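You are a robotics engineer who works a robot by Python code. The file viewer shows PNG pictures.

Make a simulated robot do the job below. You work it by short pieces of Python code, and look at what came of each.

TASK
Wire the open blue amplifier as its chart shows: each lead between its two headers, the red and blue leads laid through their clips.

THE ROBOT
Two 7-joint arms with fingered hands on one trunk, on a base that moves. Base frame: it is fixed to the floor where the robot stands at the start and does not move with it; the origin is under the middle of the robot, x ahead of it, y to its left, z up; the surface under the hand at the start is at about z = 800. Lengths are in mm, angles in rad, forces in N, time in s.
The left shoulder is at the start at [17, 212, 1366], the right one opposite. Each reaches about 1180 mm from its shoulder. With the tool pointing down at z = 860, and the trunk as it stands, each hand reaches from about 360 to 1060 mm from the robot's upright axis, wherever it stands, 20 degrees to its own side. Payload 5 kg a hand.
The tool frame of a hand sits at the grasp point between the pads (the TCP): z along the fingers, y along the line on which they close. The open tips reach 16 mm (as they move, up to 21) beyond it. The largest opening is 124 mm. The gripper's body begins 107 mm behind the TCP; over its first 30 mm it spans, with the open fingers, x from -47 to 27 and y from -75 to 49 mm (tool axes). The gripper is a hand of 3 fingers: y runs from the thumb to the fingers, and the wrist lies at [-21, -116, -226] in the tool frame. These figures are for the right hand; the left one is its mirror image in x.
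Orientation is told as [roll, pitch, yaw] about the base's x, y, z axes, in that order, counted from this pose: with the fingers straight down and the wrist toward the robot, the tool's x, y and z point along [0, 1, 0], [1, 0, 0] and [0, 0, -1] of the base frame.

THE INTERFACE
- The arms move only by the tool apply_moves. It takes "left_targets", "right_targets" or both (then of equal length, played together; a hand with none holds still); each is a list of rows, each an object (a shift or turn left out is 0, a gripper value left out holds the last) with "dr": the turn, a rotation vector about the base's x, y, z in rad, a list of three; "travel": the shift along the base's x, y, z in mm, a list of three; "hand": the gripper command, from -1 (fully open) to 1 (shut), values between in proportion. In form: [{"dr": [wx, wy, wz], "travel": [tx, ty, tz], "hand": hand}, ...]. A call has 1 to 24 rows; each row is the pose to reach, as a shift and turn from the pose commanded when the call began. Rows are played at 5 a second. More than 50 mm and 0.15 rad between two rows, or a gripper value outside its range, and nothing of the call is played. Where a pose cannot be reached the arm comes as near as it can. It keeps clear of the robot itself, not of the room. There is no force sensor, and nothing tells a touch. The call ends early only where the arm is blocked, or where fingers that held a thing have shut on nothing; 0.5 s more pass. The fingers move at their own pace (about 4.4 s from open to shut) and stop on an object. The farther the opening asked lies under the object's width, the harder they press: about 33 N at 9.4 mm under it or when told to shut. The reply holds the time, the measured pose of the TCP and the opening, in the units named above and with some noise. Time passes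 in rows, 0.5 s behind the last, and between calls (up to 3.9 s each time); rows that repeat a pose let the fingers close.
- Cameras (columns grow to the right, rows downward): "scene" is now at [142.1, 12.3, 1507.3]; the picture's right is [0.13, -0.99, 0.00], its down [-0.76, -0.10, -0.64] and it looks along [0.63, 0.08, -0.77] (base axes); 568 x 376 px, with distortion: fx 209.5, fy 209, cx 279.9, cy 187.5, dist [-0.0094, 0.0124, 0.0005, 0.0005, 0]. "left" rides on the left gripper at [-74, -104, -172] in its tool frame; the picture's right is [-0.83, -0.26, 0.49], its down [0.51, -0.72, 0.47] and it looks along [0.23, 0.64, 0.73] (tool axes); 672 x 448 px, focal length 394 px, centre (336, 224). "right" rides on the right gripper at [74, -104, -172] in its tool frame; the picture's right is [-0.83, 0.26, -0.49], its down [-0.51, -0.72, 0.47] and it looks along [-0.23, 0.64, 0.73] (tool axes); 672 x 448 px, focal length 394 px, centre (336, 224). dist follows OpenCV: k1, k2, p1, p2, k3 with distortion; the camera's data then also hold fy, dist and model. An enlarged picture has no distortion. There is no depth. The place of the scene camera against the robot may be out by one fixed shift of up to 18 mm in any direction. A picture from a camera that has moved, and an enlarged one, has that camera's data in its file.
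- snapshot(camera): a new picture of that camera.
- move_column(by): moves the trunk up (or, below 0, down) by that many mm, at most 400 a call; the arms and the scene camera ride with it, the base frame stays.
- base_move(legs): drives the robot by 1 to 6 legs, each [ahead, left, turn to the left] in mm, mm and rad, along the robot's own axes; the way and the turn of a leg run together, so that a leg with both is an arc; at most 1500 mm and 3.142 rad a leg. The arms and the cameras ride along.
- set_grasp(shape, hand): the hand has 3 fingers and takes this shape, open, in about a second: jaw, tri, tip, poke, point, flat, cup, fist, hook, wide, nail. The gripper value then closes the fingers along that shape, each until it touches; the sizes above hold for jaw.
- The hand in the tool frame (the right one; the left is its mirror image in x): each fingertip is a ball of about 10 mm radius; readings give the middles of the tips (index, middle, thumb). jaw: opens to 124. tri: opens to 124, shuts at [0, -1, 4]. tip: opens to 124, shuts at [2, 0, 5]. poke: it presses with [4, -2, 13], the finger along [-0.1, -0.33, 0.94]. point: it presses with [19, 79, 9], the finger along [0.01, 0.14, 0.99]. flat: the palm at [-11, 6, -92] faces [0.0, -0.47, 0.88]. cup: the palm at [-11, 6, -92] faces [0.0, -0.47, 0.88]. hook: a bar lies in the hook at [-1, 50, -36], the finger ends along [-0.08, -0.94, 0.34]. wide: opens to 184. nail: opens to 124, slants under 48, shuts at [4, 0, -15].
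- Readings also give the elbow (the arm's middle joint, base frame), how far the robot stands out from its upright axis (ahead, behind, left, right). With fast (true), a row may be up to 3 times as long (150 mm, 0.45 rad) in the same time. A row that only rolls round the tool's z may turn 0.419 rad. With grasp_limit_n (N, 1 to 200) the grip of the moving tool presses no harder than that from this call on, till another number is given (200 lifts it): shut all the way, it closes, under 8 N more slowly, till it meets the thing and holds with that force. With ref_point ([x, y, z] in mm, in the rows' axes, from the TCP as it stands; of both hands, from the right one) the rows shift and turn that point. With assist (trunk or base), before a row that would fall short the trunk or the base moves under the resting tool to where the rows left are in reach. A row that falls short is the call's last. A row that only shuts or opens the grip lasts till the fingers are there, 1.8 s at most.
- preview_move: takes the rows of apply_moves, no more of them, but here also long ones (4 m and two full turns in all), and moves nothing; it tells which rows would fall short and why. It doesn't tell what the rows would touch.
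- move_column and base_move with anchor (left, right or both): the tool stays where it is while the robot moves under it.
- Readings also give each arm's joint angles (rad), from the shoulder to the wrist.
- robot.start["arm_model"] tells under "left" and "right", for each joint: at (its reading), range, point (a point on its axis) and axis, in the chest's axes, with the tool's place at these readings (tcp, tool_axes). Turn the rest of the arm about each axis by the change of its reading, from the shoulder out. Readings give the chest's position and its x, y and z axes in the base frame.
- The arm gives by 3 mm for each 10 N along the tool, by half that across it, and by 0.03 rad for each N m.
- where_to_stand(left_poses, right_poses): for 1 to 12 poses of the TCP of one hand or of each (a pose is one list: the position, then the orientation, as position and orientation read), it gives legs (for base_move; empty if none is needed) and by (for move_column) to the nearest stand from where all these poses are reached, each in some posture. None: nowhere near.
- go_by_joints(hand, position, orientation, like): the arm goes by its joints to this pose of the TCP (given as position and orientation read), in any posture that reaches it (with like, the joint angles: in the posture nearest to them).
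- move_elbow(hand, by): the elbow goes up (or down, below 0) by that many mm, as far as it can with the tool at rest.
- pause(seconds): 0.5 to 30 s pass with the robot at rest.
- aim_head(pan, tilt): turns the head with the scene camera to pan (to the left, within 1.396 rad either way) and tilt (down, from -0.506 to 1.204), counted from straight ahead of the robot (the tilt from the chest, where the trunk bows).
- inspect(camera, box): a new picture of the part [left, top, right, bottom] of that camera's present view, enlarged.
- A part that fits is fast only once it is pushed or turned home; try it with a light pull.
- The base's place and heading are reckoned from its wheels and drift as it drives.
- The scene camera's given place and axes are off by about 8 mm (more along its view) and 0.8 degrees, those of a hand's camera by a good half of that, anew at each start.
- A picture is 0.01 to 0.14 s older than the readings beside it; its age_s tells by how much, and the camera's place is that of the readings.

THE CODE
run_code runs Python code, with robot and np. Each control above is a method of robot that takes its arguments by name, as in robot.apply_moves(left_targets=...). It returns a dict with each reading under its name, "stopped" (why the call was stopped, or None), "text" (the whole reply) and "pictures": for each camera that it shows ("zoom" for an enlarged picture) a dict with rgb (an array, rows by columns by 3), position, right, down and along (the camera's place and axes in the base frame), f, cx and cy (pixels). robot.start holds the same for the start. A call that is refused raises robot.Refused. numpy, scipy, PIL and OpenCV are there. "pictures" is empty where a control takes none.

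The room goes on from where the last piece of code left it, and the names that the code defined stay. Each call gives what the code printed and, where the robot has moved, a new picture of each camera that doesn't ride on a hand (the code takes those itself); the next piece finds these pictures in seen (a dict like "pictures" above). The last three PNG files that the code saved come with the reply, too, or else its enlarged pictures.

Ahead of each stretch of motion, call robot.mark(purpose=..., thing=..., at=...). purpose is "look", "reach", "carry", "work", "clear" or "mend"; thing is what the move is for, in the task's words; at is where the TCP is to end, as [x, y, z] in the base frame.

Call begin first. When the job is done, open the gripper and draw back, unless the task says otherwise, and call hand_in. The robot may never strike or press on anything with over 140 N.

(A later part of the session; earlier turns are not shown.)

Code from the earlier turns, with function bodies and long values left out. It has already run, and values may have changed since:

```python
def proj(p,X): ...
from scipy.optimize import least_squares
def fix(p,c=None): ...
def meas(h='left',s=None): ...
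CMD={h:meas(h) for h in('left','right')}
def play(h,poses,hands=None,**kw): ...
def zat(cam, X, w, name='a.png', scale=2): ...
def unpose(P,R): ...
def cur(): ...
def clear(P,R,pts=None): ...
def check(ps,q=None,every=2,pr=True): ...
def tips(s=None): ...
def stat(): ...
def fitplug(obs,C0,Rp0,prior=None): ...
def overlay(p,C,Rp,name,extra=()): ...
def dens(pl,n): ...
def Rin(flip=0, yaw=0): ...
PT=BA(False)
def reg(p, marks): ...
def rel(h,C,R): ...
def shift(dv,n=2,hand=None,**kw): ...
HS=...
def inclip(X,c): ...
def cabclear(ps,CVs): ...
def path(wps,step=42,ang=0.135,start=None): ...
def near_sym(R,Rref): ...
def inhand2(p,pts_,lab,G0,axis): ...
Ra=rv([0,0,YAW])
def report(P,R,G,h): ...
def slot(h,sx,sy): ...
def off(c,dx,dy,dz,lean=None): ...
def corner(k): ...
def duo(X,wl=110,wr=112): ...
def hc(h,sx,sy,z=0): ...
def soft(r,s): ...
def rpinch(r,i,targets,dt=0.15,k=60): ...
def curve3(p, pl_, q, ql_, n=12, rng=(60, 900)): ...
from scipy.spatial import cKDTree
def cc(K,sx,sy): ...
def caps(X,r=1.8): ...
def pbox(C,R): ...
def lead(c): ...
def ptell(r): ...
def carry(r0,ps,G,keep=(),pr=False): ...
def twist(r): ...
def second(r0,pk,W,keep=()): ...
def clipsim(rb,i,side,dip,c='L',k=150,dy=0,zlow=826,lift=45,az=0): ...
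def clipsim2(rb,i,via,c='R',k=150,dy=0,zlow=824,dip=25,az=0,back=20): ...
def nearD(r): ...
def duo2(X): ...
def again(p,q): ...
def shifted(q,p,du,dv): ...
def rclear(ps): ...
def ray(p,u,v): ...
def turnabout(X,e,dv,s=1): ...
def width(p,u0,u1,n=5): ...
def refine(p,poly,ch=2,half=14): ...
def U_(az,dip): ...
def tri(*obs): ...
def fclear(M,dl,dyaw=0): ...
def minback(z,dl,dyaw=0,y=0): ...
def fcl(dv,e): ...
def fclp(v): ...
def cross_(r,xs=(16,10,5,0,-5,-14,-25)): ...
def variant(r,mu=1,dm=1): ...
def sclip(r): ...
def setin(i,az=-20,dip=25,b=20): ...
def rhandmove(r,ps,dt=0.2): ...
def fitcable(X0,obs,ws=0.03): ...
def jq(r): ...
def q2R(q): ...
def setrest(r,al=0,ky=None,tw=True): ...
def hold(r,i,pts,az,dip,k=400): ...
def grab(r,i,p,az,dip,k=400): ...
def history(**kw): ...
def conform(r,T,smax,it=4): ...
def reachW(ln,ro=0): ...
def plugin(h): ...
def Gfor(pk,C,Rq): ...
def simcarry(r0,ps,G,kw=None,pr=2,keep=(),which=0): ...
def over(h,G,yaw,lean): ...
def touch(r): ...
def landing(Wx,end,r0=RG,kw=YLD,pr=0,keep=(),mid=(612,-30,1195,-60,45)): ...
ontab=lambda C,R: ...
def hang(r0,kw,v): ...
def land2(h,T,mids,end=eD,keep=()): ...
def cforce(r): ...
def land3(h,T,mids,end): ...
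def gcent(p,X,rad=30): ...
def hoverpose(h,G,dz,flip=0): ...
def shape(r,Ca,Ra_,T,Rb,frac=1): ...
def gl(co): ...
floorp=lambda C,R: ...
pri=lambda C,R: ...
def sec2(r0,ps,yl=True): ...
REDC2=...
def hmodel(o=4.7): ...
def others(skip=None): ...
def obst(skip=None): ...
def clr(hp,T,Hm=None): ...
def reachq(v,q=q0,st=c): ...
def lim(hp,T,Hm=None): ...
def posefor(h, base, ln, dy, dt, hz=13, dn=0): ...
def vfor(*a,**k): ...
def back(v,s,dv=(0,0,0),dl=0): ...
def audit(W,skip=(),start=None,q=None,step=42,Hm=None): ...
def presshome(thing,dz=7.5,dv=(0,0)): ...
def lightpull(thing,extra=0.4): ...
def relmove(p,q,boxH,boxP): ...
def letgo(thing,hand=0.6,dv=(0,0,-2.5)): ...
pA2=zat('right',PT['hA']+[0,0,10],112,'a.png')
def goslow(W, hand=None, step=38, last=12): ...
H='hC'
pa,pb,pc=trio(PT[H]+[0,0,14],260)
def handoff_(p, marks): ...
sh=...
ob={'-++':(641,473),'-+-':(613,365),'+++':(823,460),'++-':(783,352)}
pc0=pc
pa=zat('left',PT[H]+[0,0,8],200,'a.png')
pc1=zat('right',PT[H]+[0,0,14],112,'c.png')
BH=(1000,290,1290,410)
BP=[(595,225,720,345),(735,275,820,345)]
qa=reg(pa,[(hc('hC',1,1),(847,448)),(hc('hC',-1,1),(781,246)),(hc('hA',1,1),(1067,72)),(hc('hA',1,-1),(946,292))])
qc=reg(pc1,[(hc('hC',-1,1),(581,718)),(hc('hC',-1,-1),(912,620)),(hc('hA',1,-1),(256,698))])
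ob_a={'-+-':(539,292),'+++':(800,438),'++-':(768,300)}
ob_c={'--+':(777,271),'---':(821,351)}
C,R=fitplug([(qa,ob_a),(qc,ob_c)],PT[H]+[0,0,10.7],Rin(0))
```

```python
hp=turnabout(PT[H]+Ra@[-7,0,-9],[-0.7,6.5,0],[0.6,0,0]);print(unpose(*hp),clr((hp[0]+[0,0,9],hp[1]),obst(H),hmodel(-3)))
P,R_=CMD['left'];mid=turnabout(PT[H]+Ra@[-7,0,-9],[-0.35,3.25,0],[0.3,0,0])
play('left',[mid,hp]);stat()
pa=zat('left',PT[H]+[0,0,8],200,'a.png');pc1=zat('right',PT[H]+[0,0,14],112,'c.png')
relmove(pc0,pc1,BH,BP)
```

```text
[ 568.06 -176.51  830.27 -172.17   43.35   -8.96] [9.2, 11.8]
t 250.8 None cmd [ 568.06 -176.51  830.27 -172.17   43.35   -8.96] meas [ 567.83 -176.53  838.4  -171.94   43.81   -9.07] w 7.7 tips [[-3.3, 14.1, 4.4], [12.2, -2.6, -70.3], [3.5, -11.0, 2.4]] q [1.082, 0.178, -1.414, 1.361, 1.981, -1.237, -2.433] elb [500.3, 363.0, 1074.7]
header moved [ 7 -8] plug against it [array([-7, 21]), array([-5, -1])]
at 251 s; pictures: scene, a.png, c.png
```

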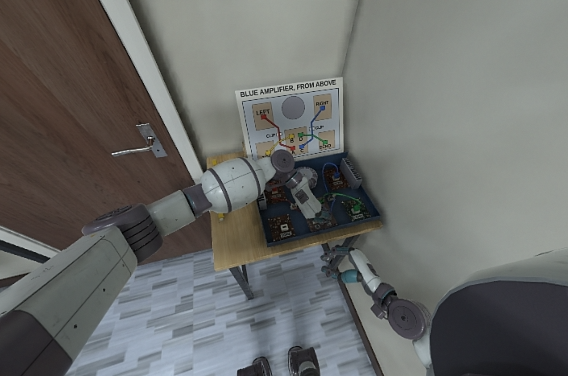

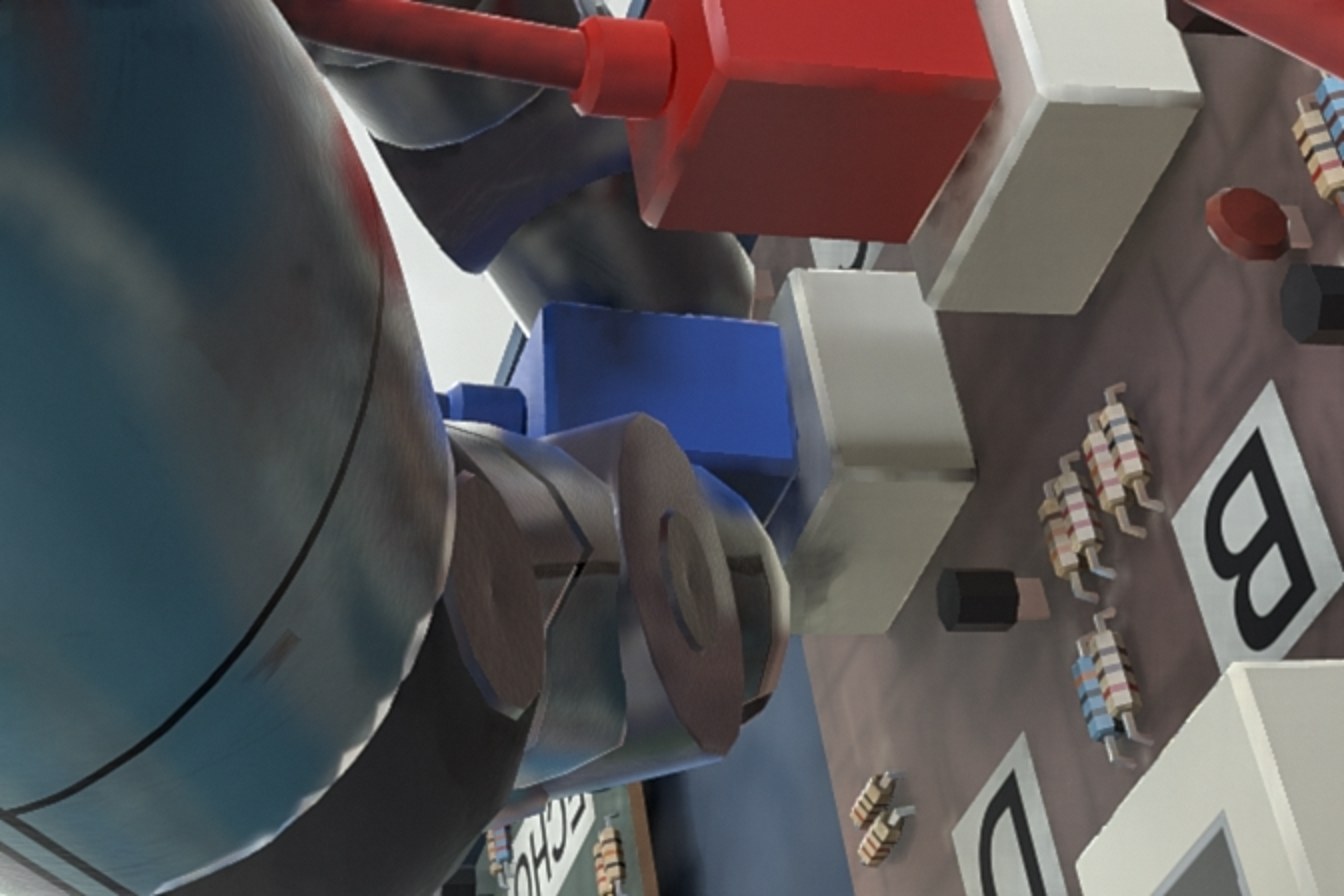

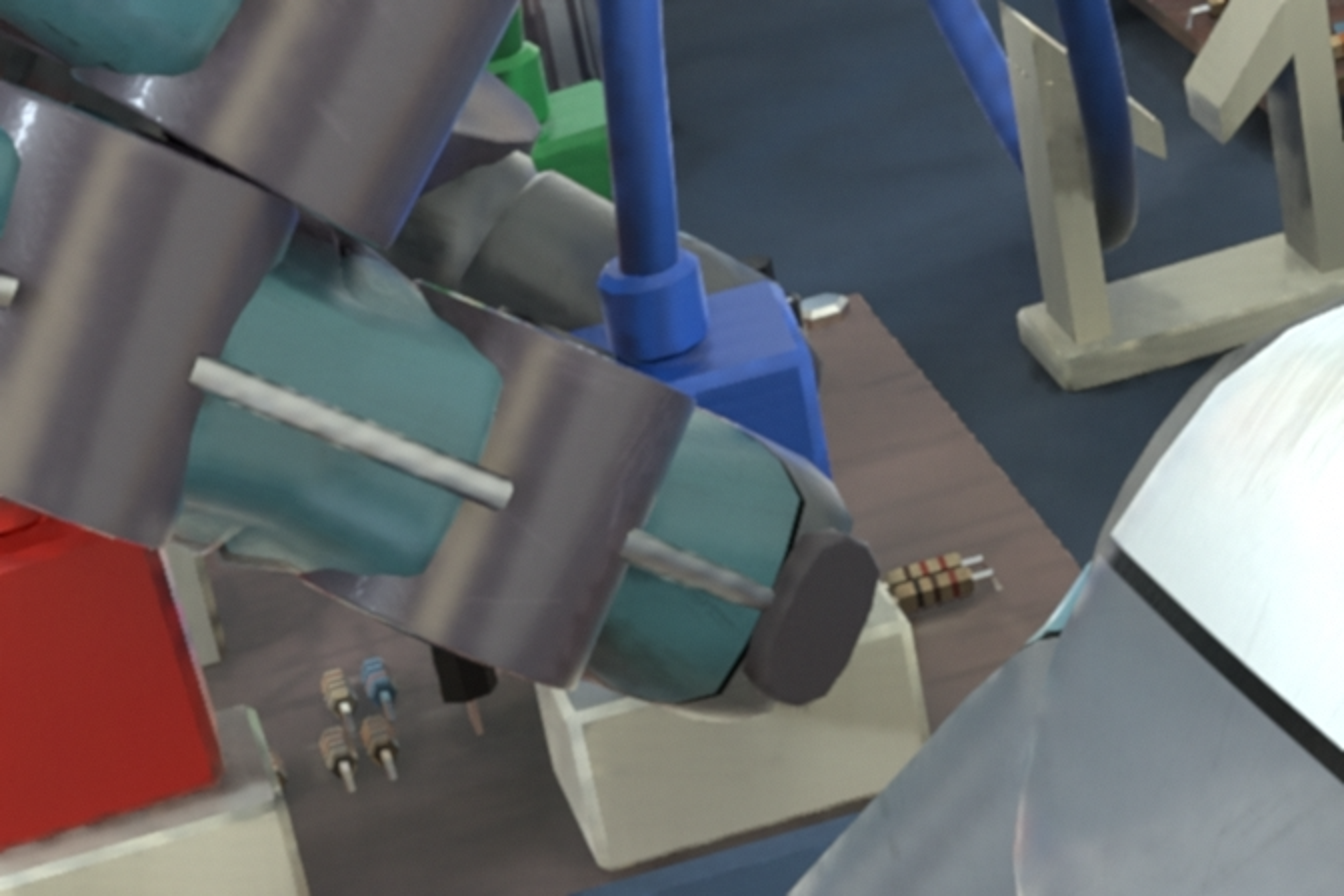

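```python
qa=reg(pa,[(hc('hC',1,1),(838,473)),(hc('hC',-1,1),(793,268)),(hc('hA',1,1),(1043,93)),(hc('hA',1,-1),(929,312))])
qc=reg(pc1,[(hc('hC',-1,1),(576,724)),(hc('hC',-1,-1),(907,626)),(hc('hA',1,-1),(251,703))])
C,R=fitplug([(qa,{'-+-':(543,302),'+++':(799,468),'++-':(778,322)}),(qc,{'--+':(775,277),'---':(812,350)})],PT[H]+[0,0,10.7],Rin(0));tip,e=rel(H,C,R)
shift([3.5,0,-0.5],n=2)
pa=zat('left',PT[H]+[0,0,8],200,'a.png');pc1=zat('right',PT[H]+[0,0,14],112,'c.png')
relmove(pc0,pc1,BH,BP)
```

```text
left reg [ 0.87 -0.41  0.22  0.82  0.41  0.17] res [ 0.51 -0.22 -0.2  -0.51  0.76  0.89 -0.94 -0.42]
right reg [-0.28 -0.24 -0.51 -0.1  -0.14 -0.69] res [-0.95 -1.4   1.17 -0.3  -0.31  1.74]
fit rms mm 0.07 max 0.15
tongue tip from slot [ 0.63  0.01 -7.38] centre [-0.64 -0.26 10.58] turn xyz [ 0.94 -4.02 -2.23]
t 251.5 None cmd [ 571.56 -176.51  829.77 -172.17   43.35   -8.96] meas [ 568.39 -175.94  839.01 -171.6    43.82   -9.71] w 7.3 tips [[-3.0, 15.6, 6.0], [12.2, -2.6, -70.3], [3.5, -11.0, 2.4]] q [1.082, 0.175, -1.412, 1.349, 1.986, -1.244, -2.44] elb [503.4, 361.4, 1077.8]
header moved [ 3 -2] plug against it [array([ 0, 24]), array([1, 3])]
at 252 s; pictures: scene, a.png, c.png
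```

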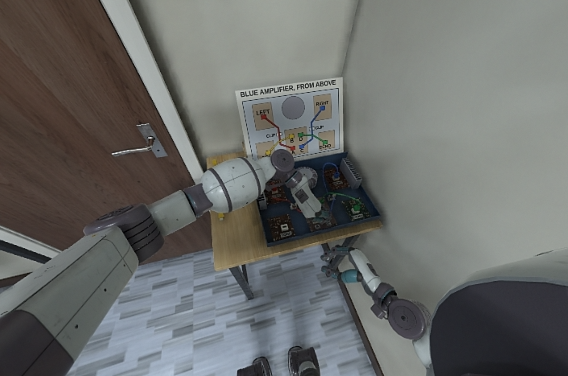

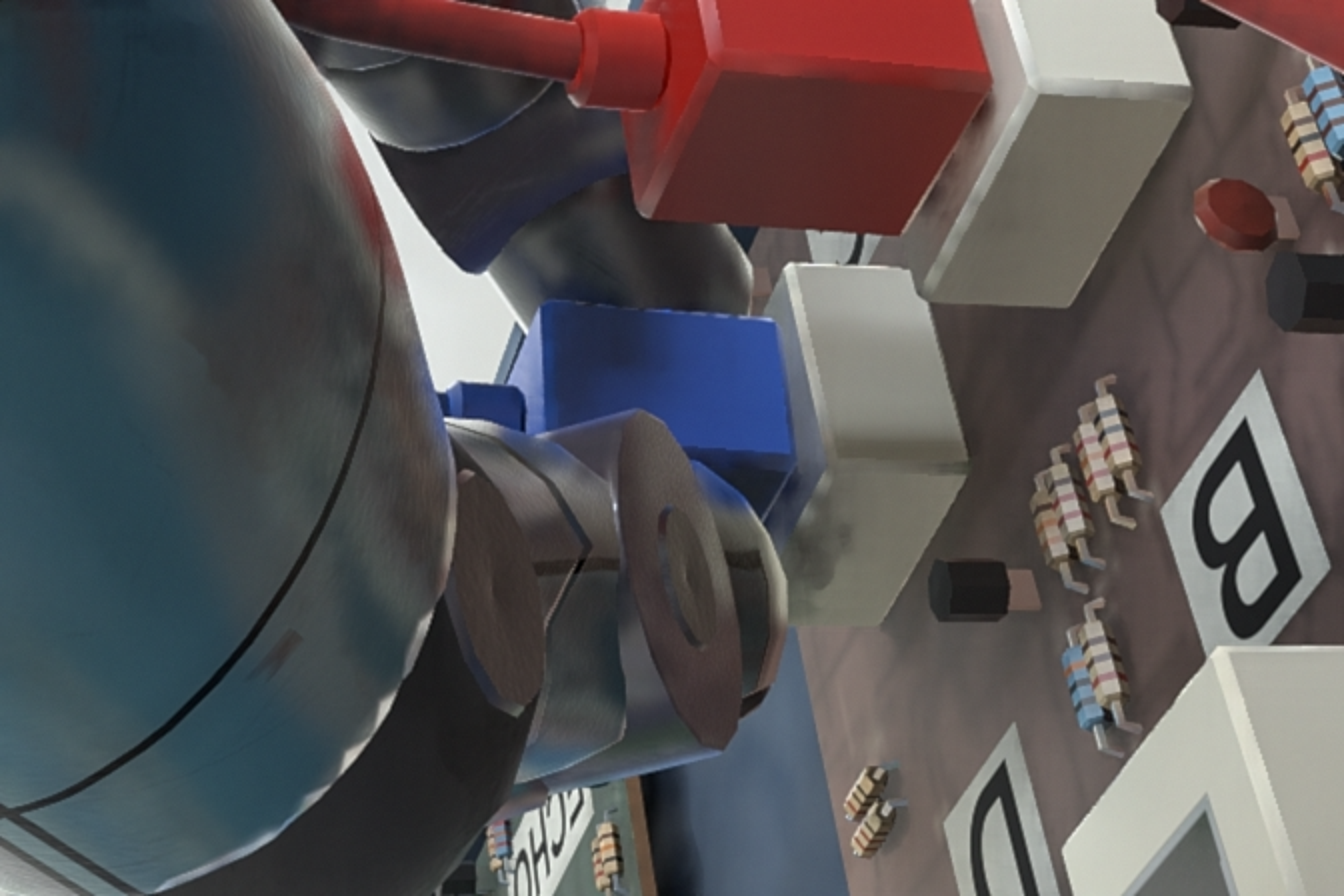

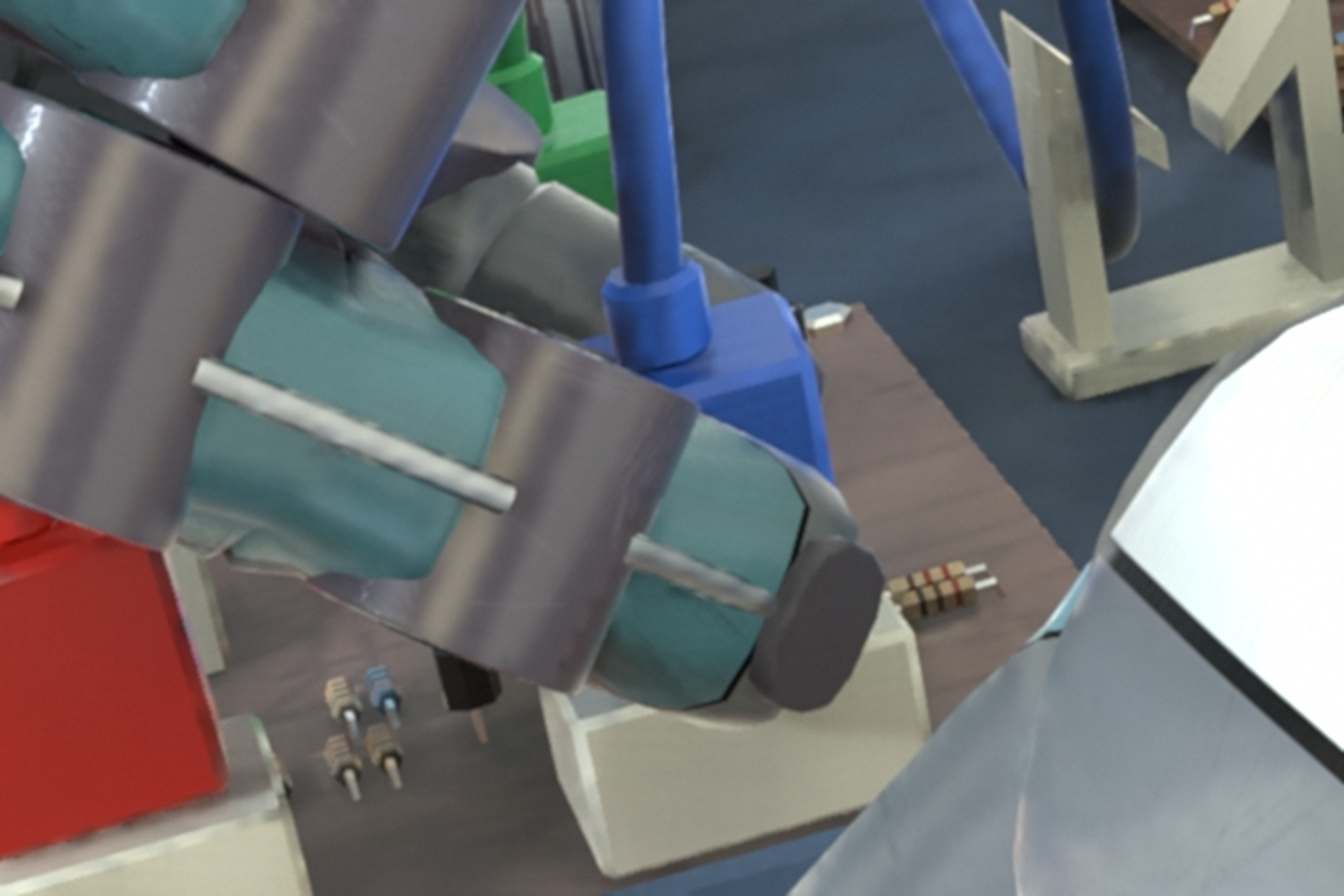

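```python
qa=reg(pa,[(hc('hC',1,1),(831,465)),(hc('hC',-1,1),(787,262)),(hc('hA',1,1),(1032,87)),(hc('hA',1,-1),(921,301))])
qc=reg(pc1,[(hc('hC',-1,1),(579,733)),(hc('hC',-1,-1),(910,635)),(hc('hA',1,-1),(255,712))])
C,R=fitplug([(qa,{'-+-':(541,299),'+++':(797,462),'++-':(776,319)}),(qc,{'--+':(779,288),'---':(815,358)})],PT[H]+[0,0,10.7],Rin(0));tip,e=rel(H,C,R)
overlay(qa,PT[H]+[0,0,9.75],Rin(0),'a.png');overlay(qc,PT[H]+[0,0,9.75],Rin(0),'c.png')
print((tips()-C)@R)
```

```text
left reg [-1.66 -0.28  0.    0.09 -1.08  0.1 ] res [ 0.5  -0.25  0.09  0.    0.45 -0.58 -1.4   0.8 ]
right reg [ 0.06 -0.27 -0.15 -0.04  0.23 -0.33] res [-0.65 -1.45  0.5   0.15  0.17  1.31]
fit rms mm 0.08 max 0.18
tongue tip from slot [ 0.42 -0.58 -7.58] centre [-0.54 -0.52 10.39] turn xyz [-0.13 -3.06 -2.08]
[[  0.75   1.13 -13.96]
 [-60.49  44.27  13.86]
 [ -1.61  -0.06  13.53]]
at 252 s; pictures: a.png, c.png
```

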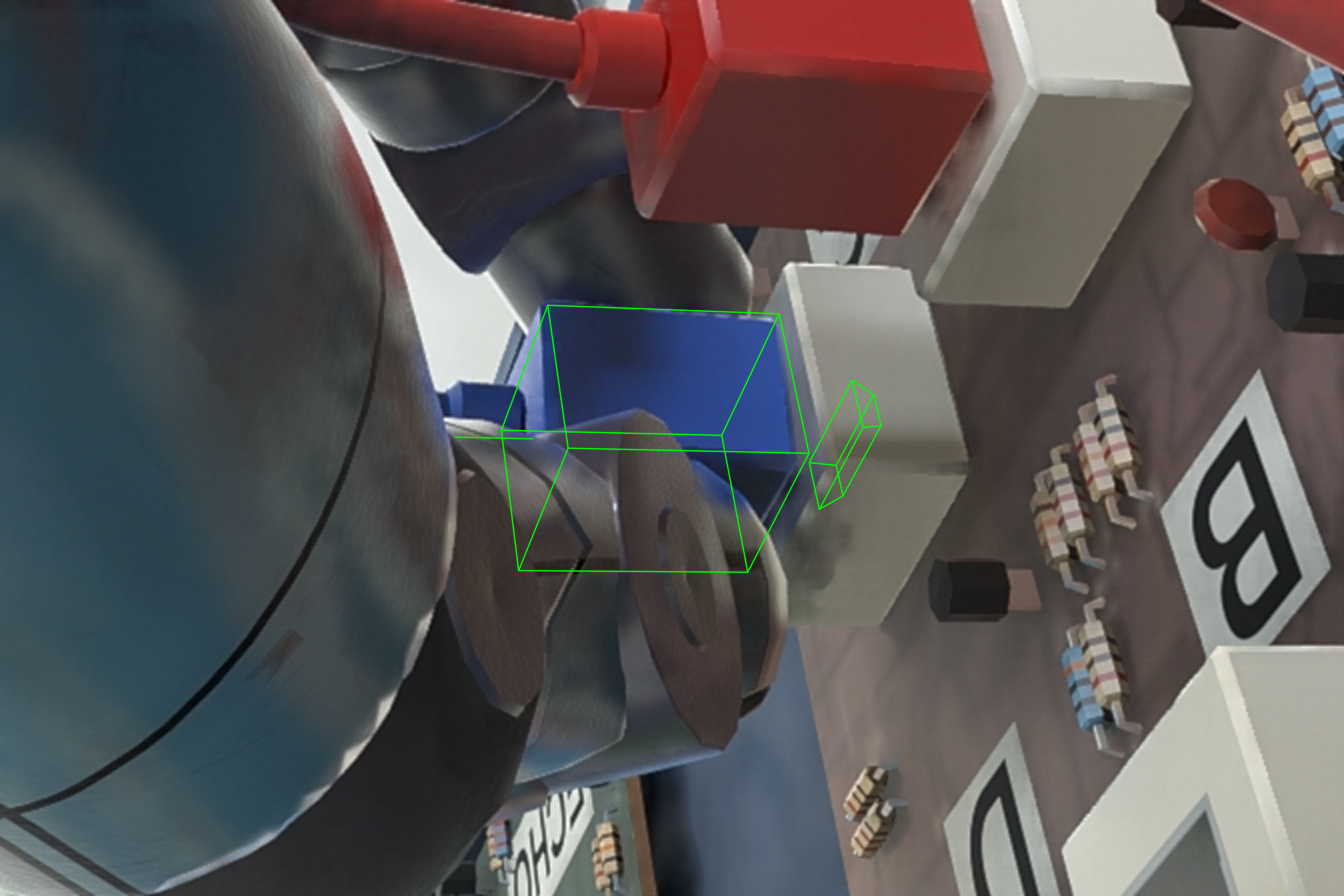

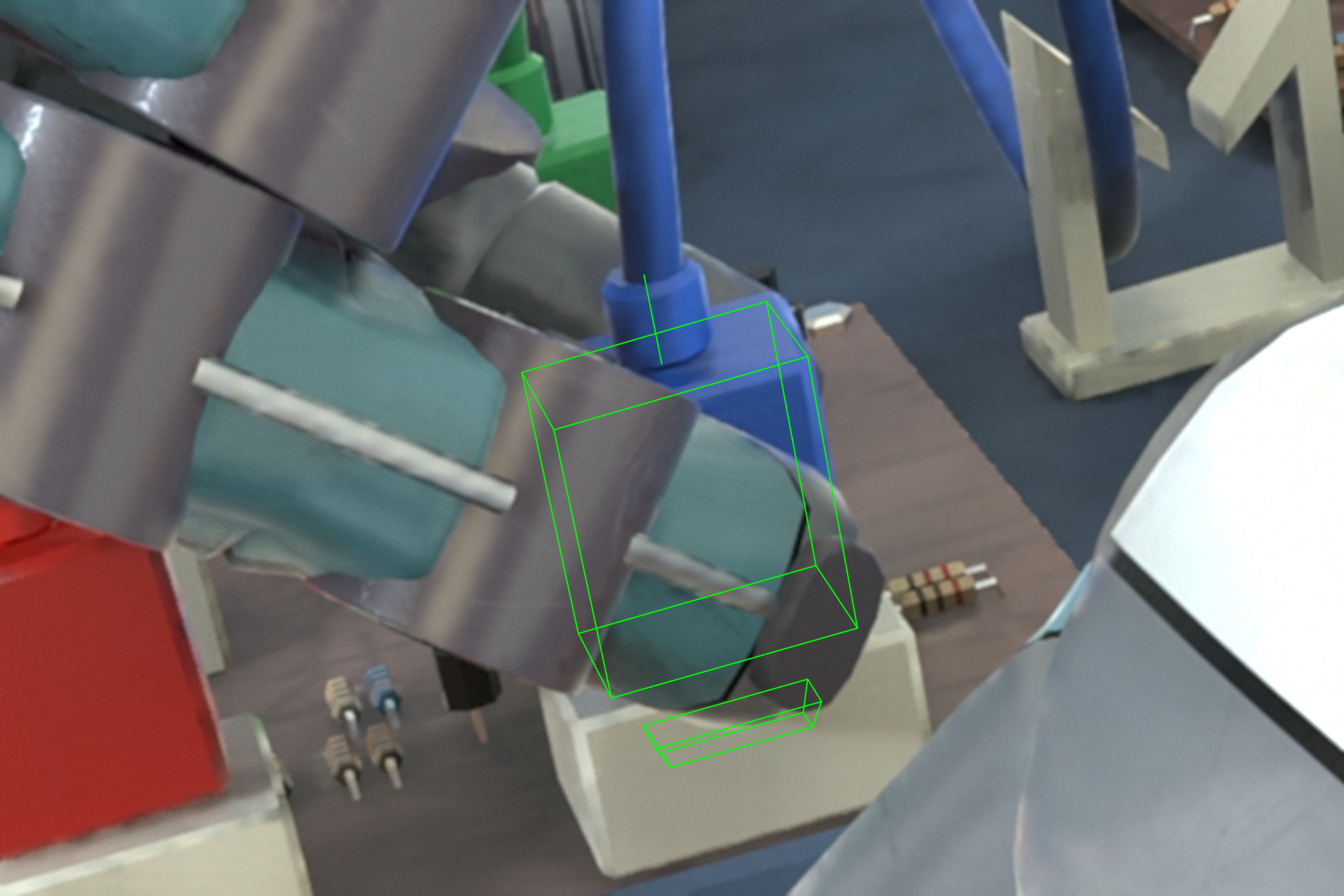

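```python
X=PT[H]+Ra@[-10,0,-9]
hp=turnabout(X,[0,6,1.5],[-0.5,0,0]);print(unpose(*hp),clr((hp[0]+[-3,0,9],hp[1]),obst(H),hmodel(-3)),clear(*hp))
check([hp],every=1)
play('left',[turnabout(X,[0,3,.75],[-0.25,0,0]),hp]);stat()
pa=zat('left',PT[H]+[0,0,8],200,'a.png');pc1=zat('right',PT[H]+[0,0,14],112,'c.png')
relmove(pc0,pc1,BH,BP)
```

```text
[ 571.93 -176.1   828.2  -165.17   42.35  -17.03] [8.5, 9.7] [(4, 'floor', 5), (4, 'sinkL', 19)]
0 [ 572 -176  828 -165   42  -17] [ 1.06  0.15 -1.39  1.26  2.05 -1.29 -2.45] [ 495  348 1068] err 0.0 [(4, 'floor', 5), (4, 'sinkL', 19)]
t 252.2 None cmd [ 571.93 -176.1   828.2  -165.17   42.35  -17.03] meas [ 568.75 -174.14  838.76 -165.31   42.55  -17.39] w 7.0 tips [[-3.0, 15.6, 6.0], [12.2, -2.6, -70.3], [3.9, -10.3, 2.5]] q [1.075, 0.157, -1.401, 1.285, 2.065, -1.285, -2.438] elb [499.5, 352.1, 1070.7]
header moved [ 4 -2] plug against it [array([-2, 20]), array([1, 4])]
at 252 s; pictures: scene, a.png, c.png
```

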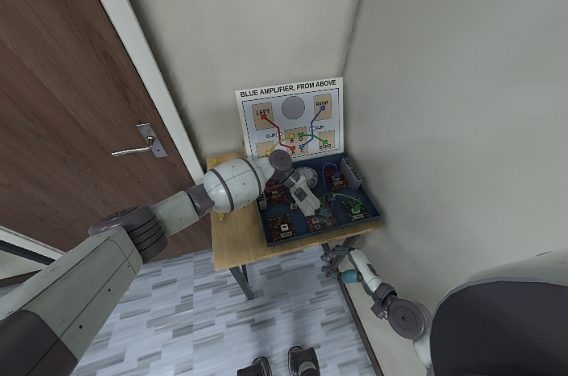

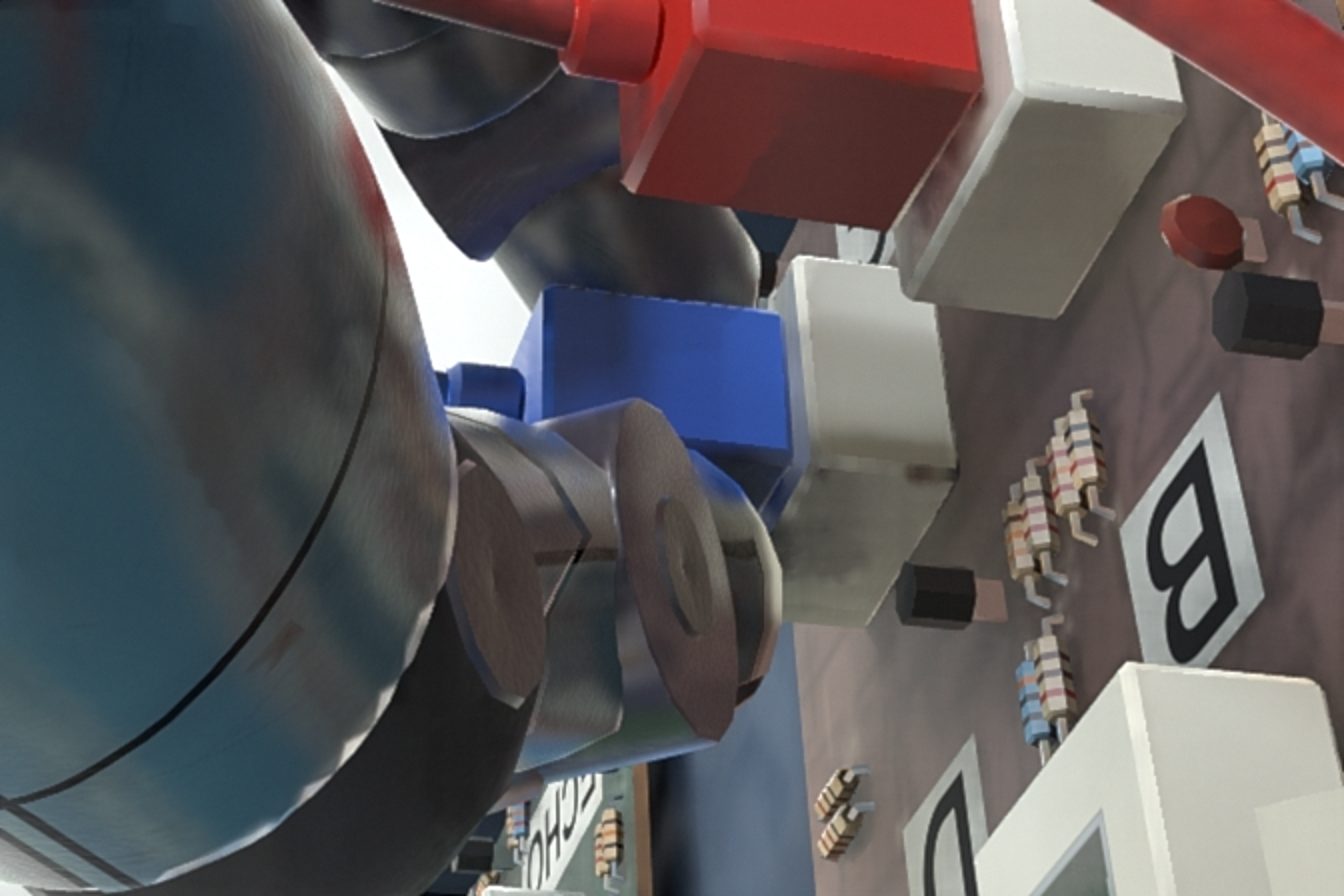

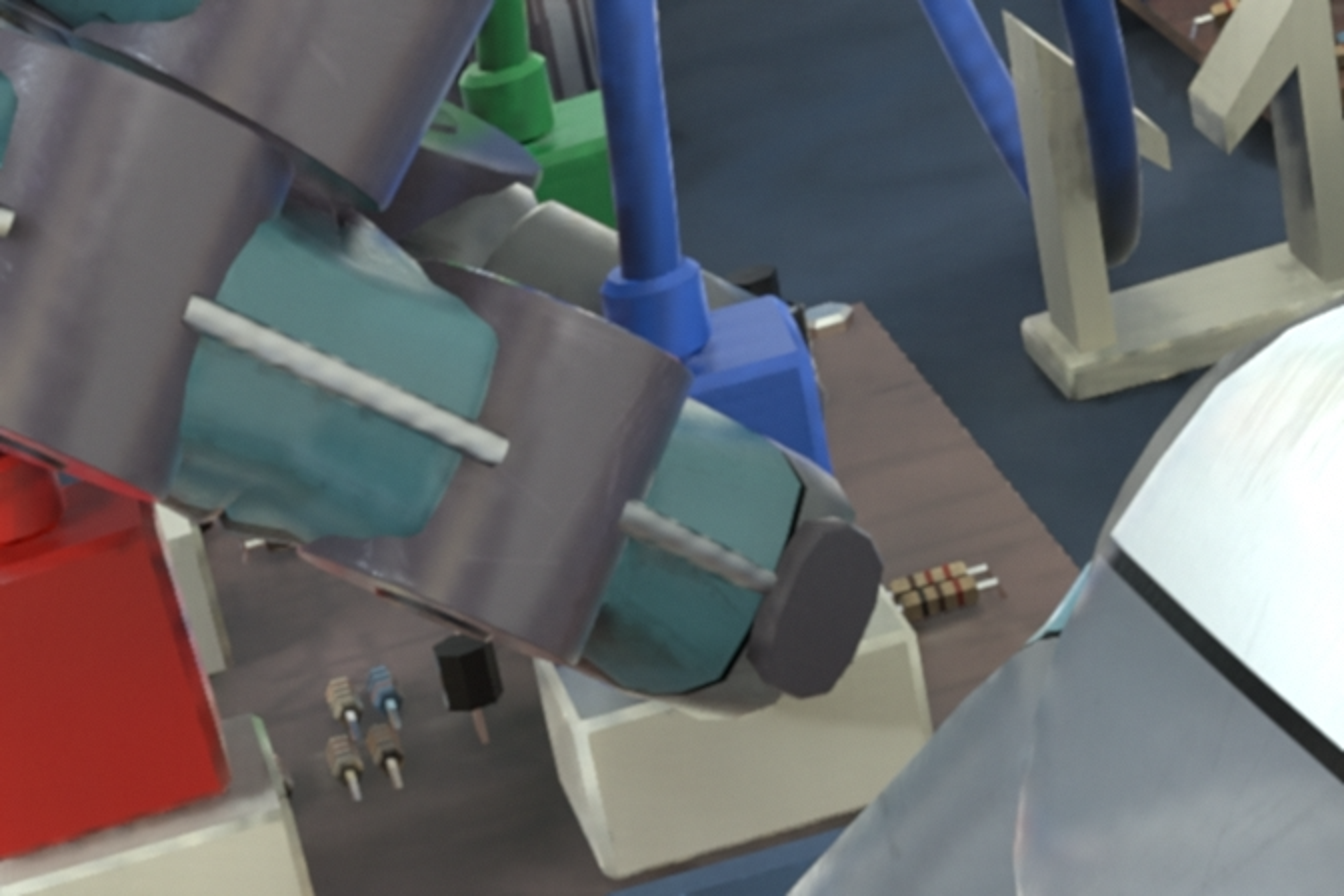

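```python
qa=reg(pa,[(hc('hC',1,1),(812,464)),(hc('hC',-1,1),(798,254)),(hc('hA',1,1),(1021,91)),(hc('hA',1,-1),(909,300))])
qc=reg(pc1,[(hc('hC',-1,1),(580,733)),(hc('hC',-1,-1),(911,635)),(hc('hA',1,-1),(256,712))])
C,R=fitplug([(qa,{'-+-':(544,283),'+++':(794,458),'++-':(782,313)}),(qc,{'--+':(776,292),'---':(813,352)})],PT[H]+[0,0,10.7],Rin(0));tip,e=rel(H,C,R)
mp=meas('left');print('camera',mp[0]+mp[1]@HS[19,:3],cabclear([mp],[REDC2]),clear(*mp))
print([ (cKDTree(dens(REDC2,300)).query(mp[0]+mp[1]@h[:3])[0]-h[3]-2).round() for h in HS])
pL2=zat('right',PT['hLEFT']+[0,0,10],112,'a.png');pr4=zat('right',np.array([620,-150,890.]),400,'b.png')
```

```text
left reg [ 0.2   1.06  0.02 -0.72  0.1  -0.17] res [ 2.13 -1.31 -0.69  0.57  0.82 -0.5  -2.23  1.5 ]
right reg [ 0.13 -0.16 -0.17 -0.15  0.3  -0.29] res [-0.64 -1.44  0.57  0.17  0.11  1.3 ]
fit rms mm 0.09 max 0.18
tongue tip from slot [ 0.25 -0.56 -7.99] centre [ 0.22 -0.5  10.01] turn xyz [-0.2  -0.13 -1.28]
camera [678.6    6.26 890.58] [(9, 19)] [(8, 'sinkL', 19), (14, 'floor', 5)]
[np.float64(35.0), np.float64(26.0), np.float64(19.0), np.float64(14.0), np.float64(18.0), np.float64(40.0), np.float64(32.0), np.float64(39.0), np.float64(28.0), np.float64(15.0), np.float64(16.0), np.float64(14.0), np.float64(21.0), np.float64(30.0), np.float64(13.0), np.float64(25.0), np.float64(47.0), np.float64(65.0), np.float64(48.0), np.float64(10.0), np.float64(30.0)]
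at 252 s; pictures: a.png, b.png
```

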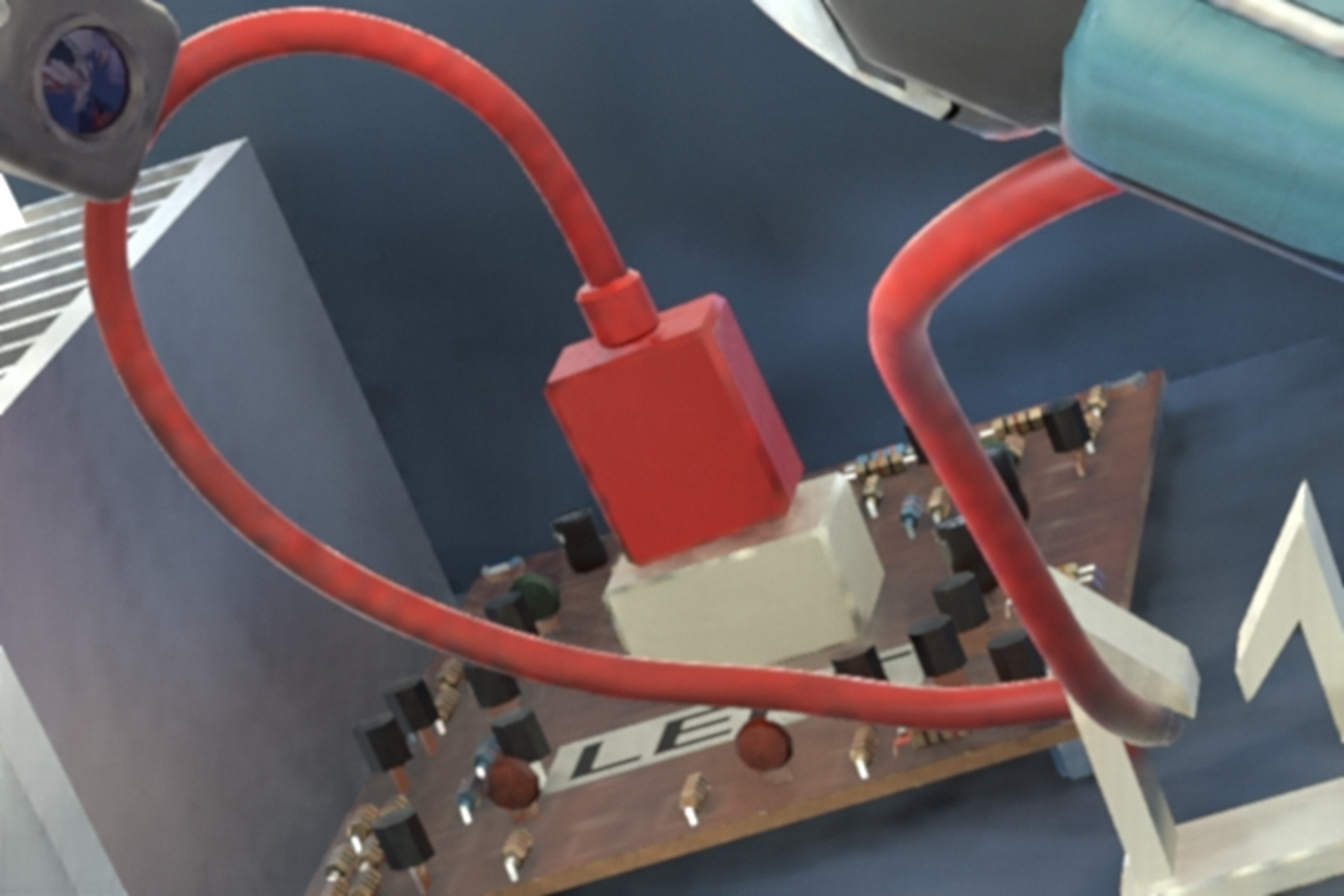

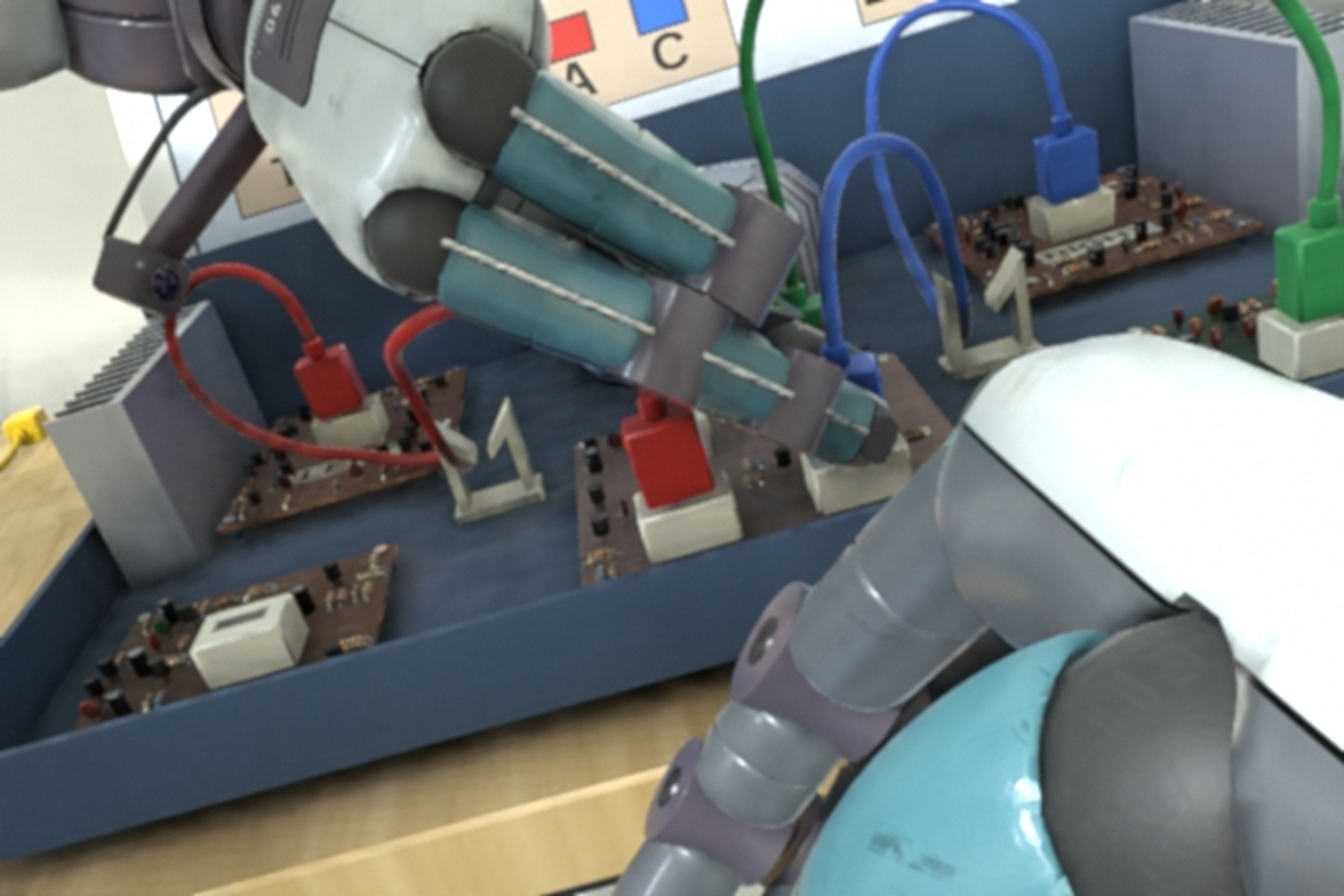

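```python
letgo('blue plug in header C',0.66,(-1.7,0.8,7.5))
pa=zat('left',PT[H]+[0,0,8],200,'a.png');pc2=zat('right',PT[H]+[0,0,14],112,'c.png')
relmove(pc1,pc2,BH,[(600,240,715,310),(735,280,820,345)])
c=cur()
vA=vfor('hA',-178.3,-3,0,0,hz=14);vA[3]-=360*(vA[3]>0)
WA=[back(c,14,(0,0,7)),[566,-150,864,-176,25,-4],[566,-137,856,-178,3,0],vA+[0,-1,7,0,1,0],vA]
qA_=audit(WA,Hm=hmodel(1.5))
```

```text
t 253.9 None cmd [ 570.23 -175.3   835.7  -165.17   42.35  -17.03] meas [ 570.27 -175.32  838.24 -165.37   42.27  -16.99] w 22.2 tips [[-2.0, 20.8, 5.3], [13.0, -5.2, -58.9], [0.8, -21.8, 3.9]] q [1.075, 0.159, -1.4, 1.293, 2.056, -1.283, -2.428] elb [502.8, 351.8, 1071.5]
header moved [-4  4] plug against it [array([-3,  3]), array([-2,  2])]
red 6.4 at 24 / 26 [10, 11, 13, 16, 17, 17, 17, 17, 17, 17, 17, 16, 15, 14, 13, 12, 12, 11, 10, 10, 9, 8, 7, 7, 6, 8]
blue 7.5 at 2 / 26 [10, 8, 8, 10, 12, 14, 16, 17, 18, 19, 20, 21, 23, 24, 25, 26, 27, 28, 28, 27, 26, 25, 24, 23, 21, 19]
green 13.7 at 0 / 26 [14, 16, 19, 22, 23, 24, 25, 25, 25, 25, 25, 26, 26, 26, 26, 27, 27, 26, 26, 26, 25, 24, 23, 21, 18, 16]
parts -0.9 at 1 / 26 [-1, -1, 2, 7, 10, 12, 13, 14, 14, 13, 13, 13, 12, 12, 11, 10, 10, 9, 8, 8, 7, 6, 6, 5, 4, 4]
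boxes 9.0 at 0 / 26 [9, 12, 15, 24, 34, 34, 34, 34, 34, 34, 33, 33, 33, 33, 32, 32, 31, 30, 30, 29, 28, 27, 27, 26, 23, 21]
right hand 82 rows 7
2 [ 566 -151  864 -176   27   -5] [ 1.24  0.15 -1.53  1.43  1.92 -1.31 -2.12] [ 540  348 1135] err 0.0 [(33, 'wallF', 0), (42, 'floor', 5)]
5 [ 566 -138  857 -178    4    0] [ 1.36  0.01 -1.67  1.33  1.86 -1.46 -1.86] [ 564  278 1181] err 0.0 [(27, 'wallF', 0), (36, 'floor', 0)]
6 [ 566 -133  844 -178   -3    0] [ 1.37 -0.06 -1.72  1.24  1.87 -1.53 -1.82] [ 562  248 1184] err 0.0 [(21, 'wallF', 0), (22, 'floor', 5)]
at 254 s; pictures: scene, a.png, c.png
```

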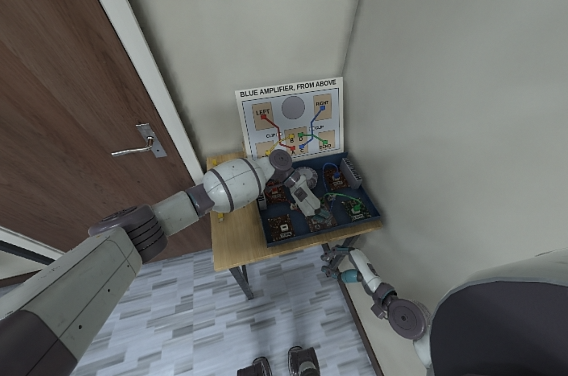

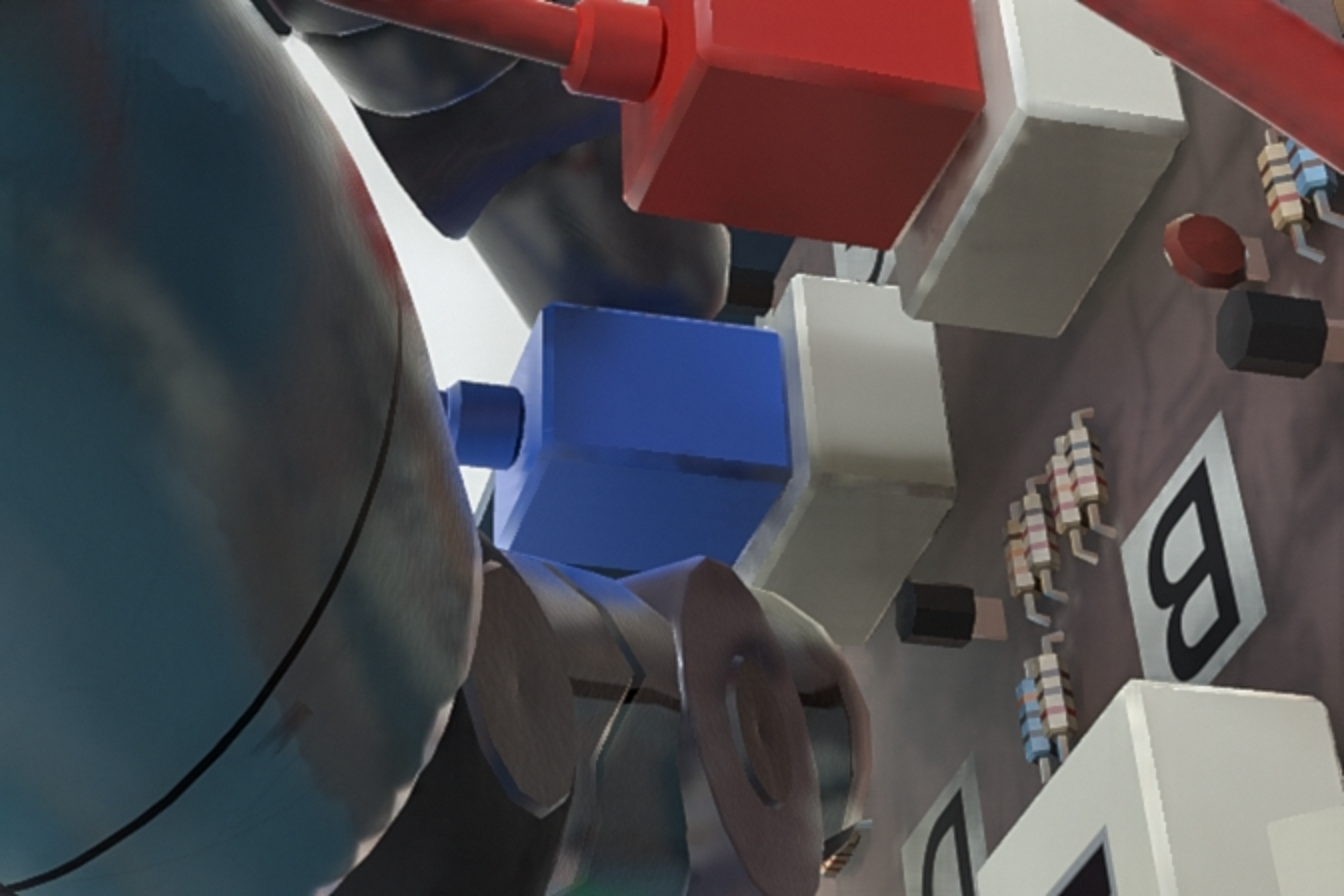

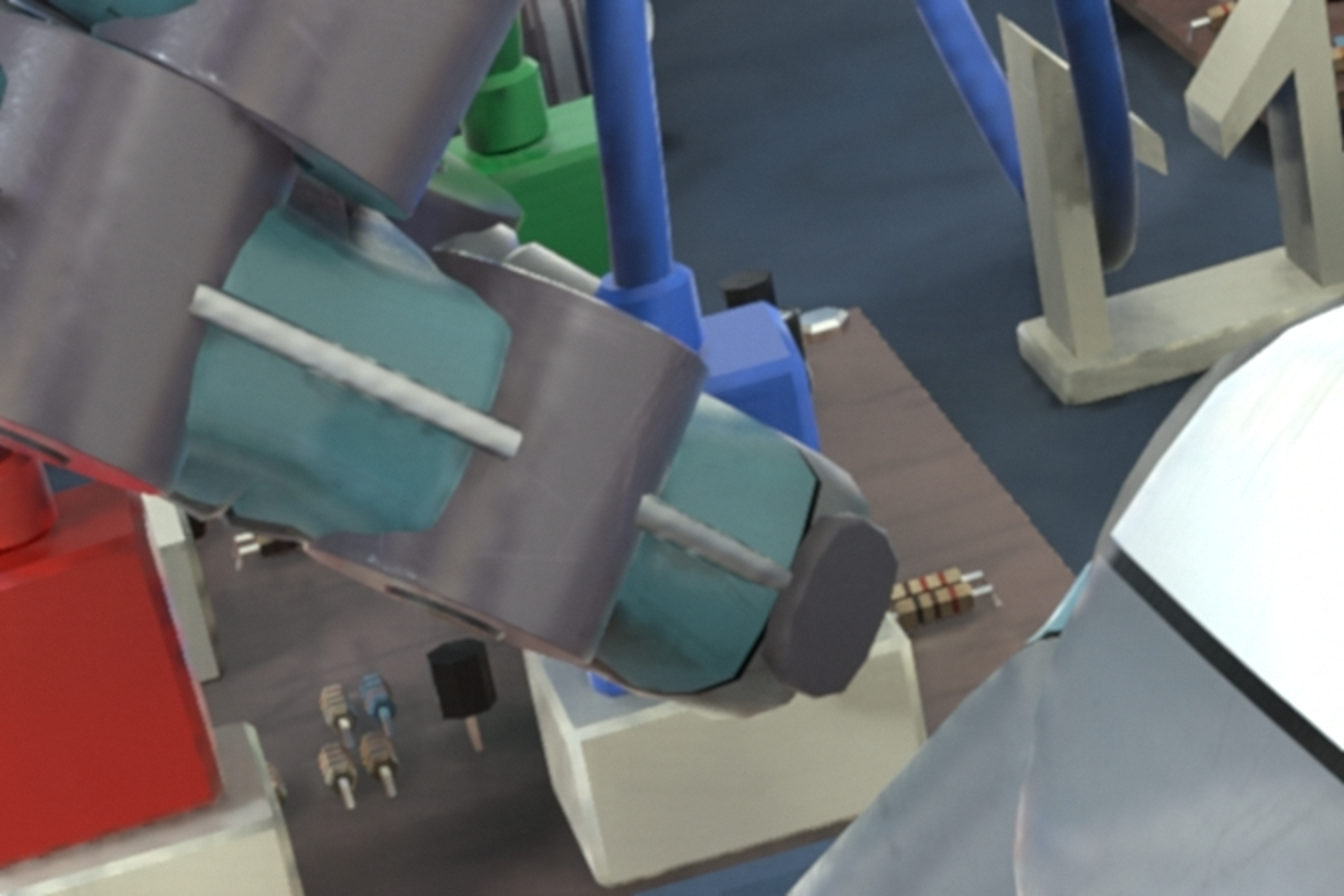

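```python
qa=reg(pa,[(hc('hC',1,1),(810,482)),(hc('hC',-1,1),(797,273)),(hc('hA',1,1),(1024,110)),(hc('hA',1,-1),(910,319))])
qA=reg(pA2,[(hc('hA',1,1),(538,571)),(hc('hA',1,-1),(860,481)),(hc('hA',-1,1),(558,677)),(hc('hA',-1,-1),(890,578))])
C,R=fitplug([(qa,{'-++':(703,59),'+++':(986,103),'--+':(628,211),'+-+':(890,251)}),(qA,{'-++':(494,306),'--+':(741,231),'++-':(591,635),'+--':(832,559),'-+-':(503,375),'---':(757,299)})],PT['hA']+[0,0,10.3],Rin(0));tip,e=rel('hA',C,R)
C,R=fitplug([(qa,{'-+-':(545,302),'++-':(781,332),'+++':(793,475),'-++':(546,447)})],PT['hC']+[0,0,10.3],Rin(0),lambda C,R:((C-PT['hC'])[:2]-[0.2,-0.4])/.3);tip,e=rel('hC',C,R)
```

```text
left reg [-0.3   0.65  0.61 -0.25  0.2  -0.44] res [ 2.9  -1.46 -0.41  0.45  0.11 -0.14 -2.51  1.26]
right reg [-0.98 -0.66  0.58  0.65 -0.97 -0.1 ] res [ 2.08  0.25 -1.56 -0.38 -0.07 -0.92 -0.63  0.9 ]
fit rms mm 0.14 max 0.36
tongue tip from slot [-0.22 -0.16 -7.32] centre [-0.36  0.32 10.67] turn xyz [-1.53 -0.48 -1.96]
fit rms mm 0.05 max 0.11
tongue tip from slot [ 0.37 -0.21 -8.1 ] centre [ 0.27 -0.45  9.89] turn xyz [ 0.74 -0.31 -1.18]
at 254 s; pictures: none, as the robot has not moved
```

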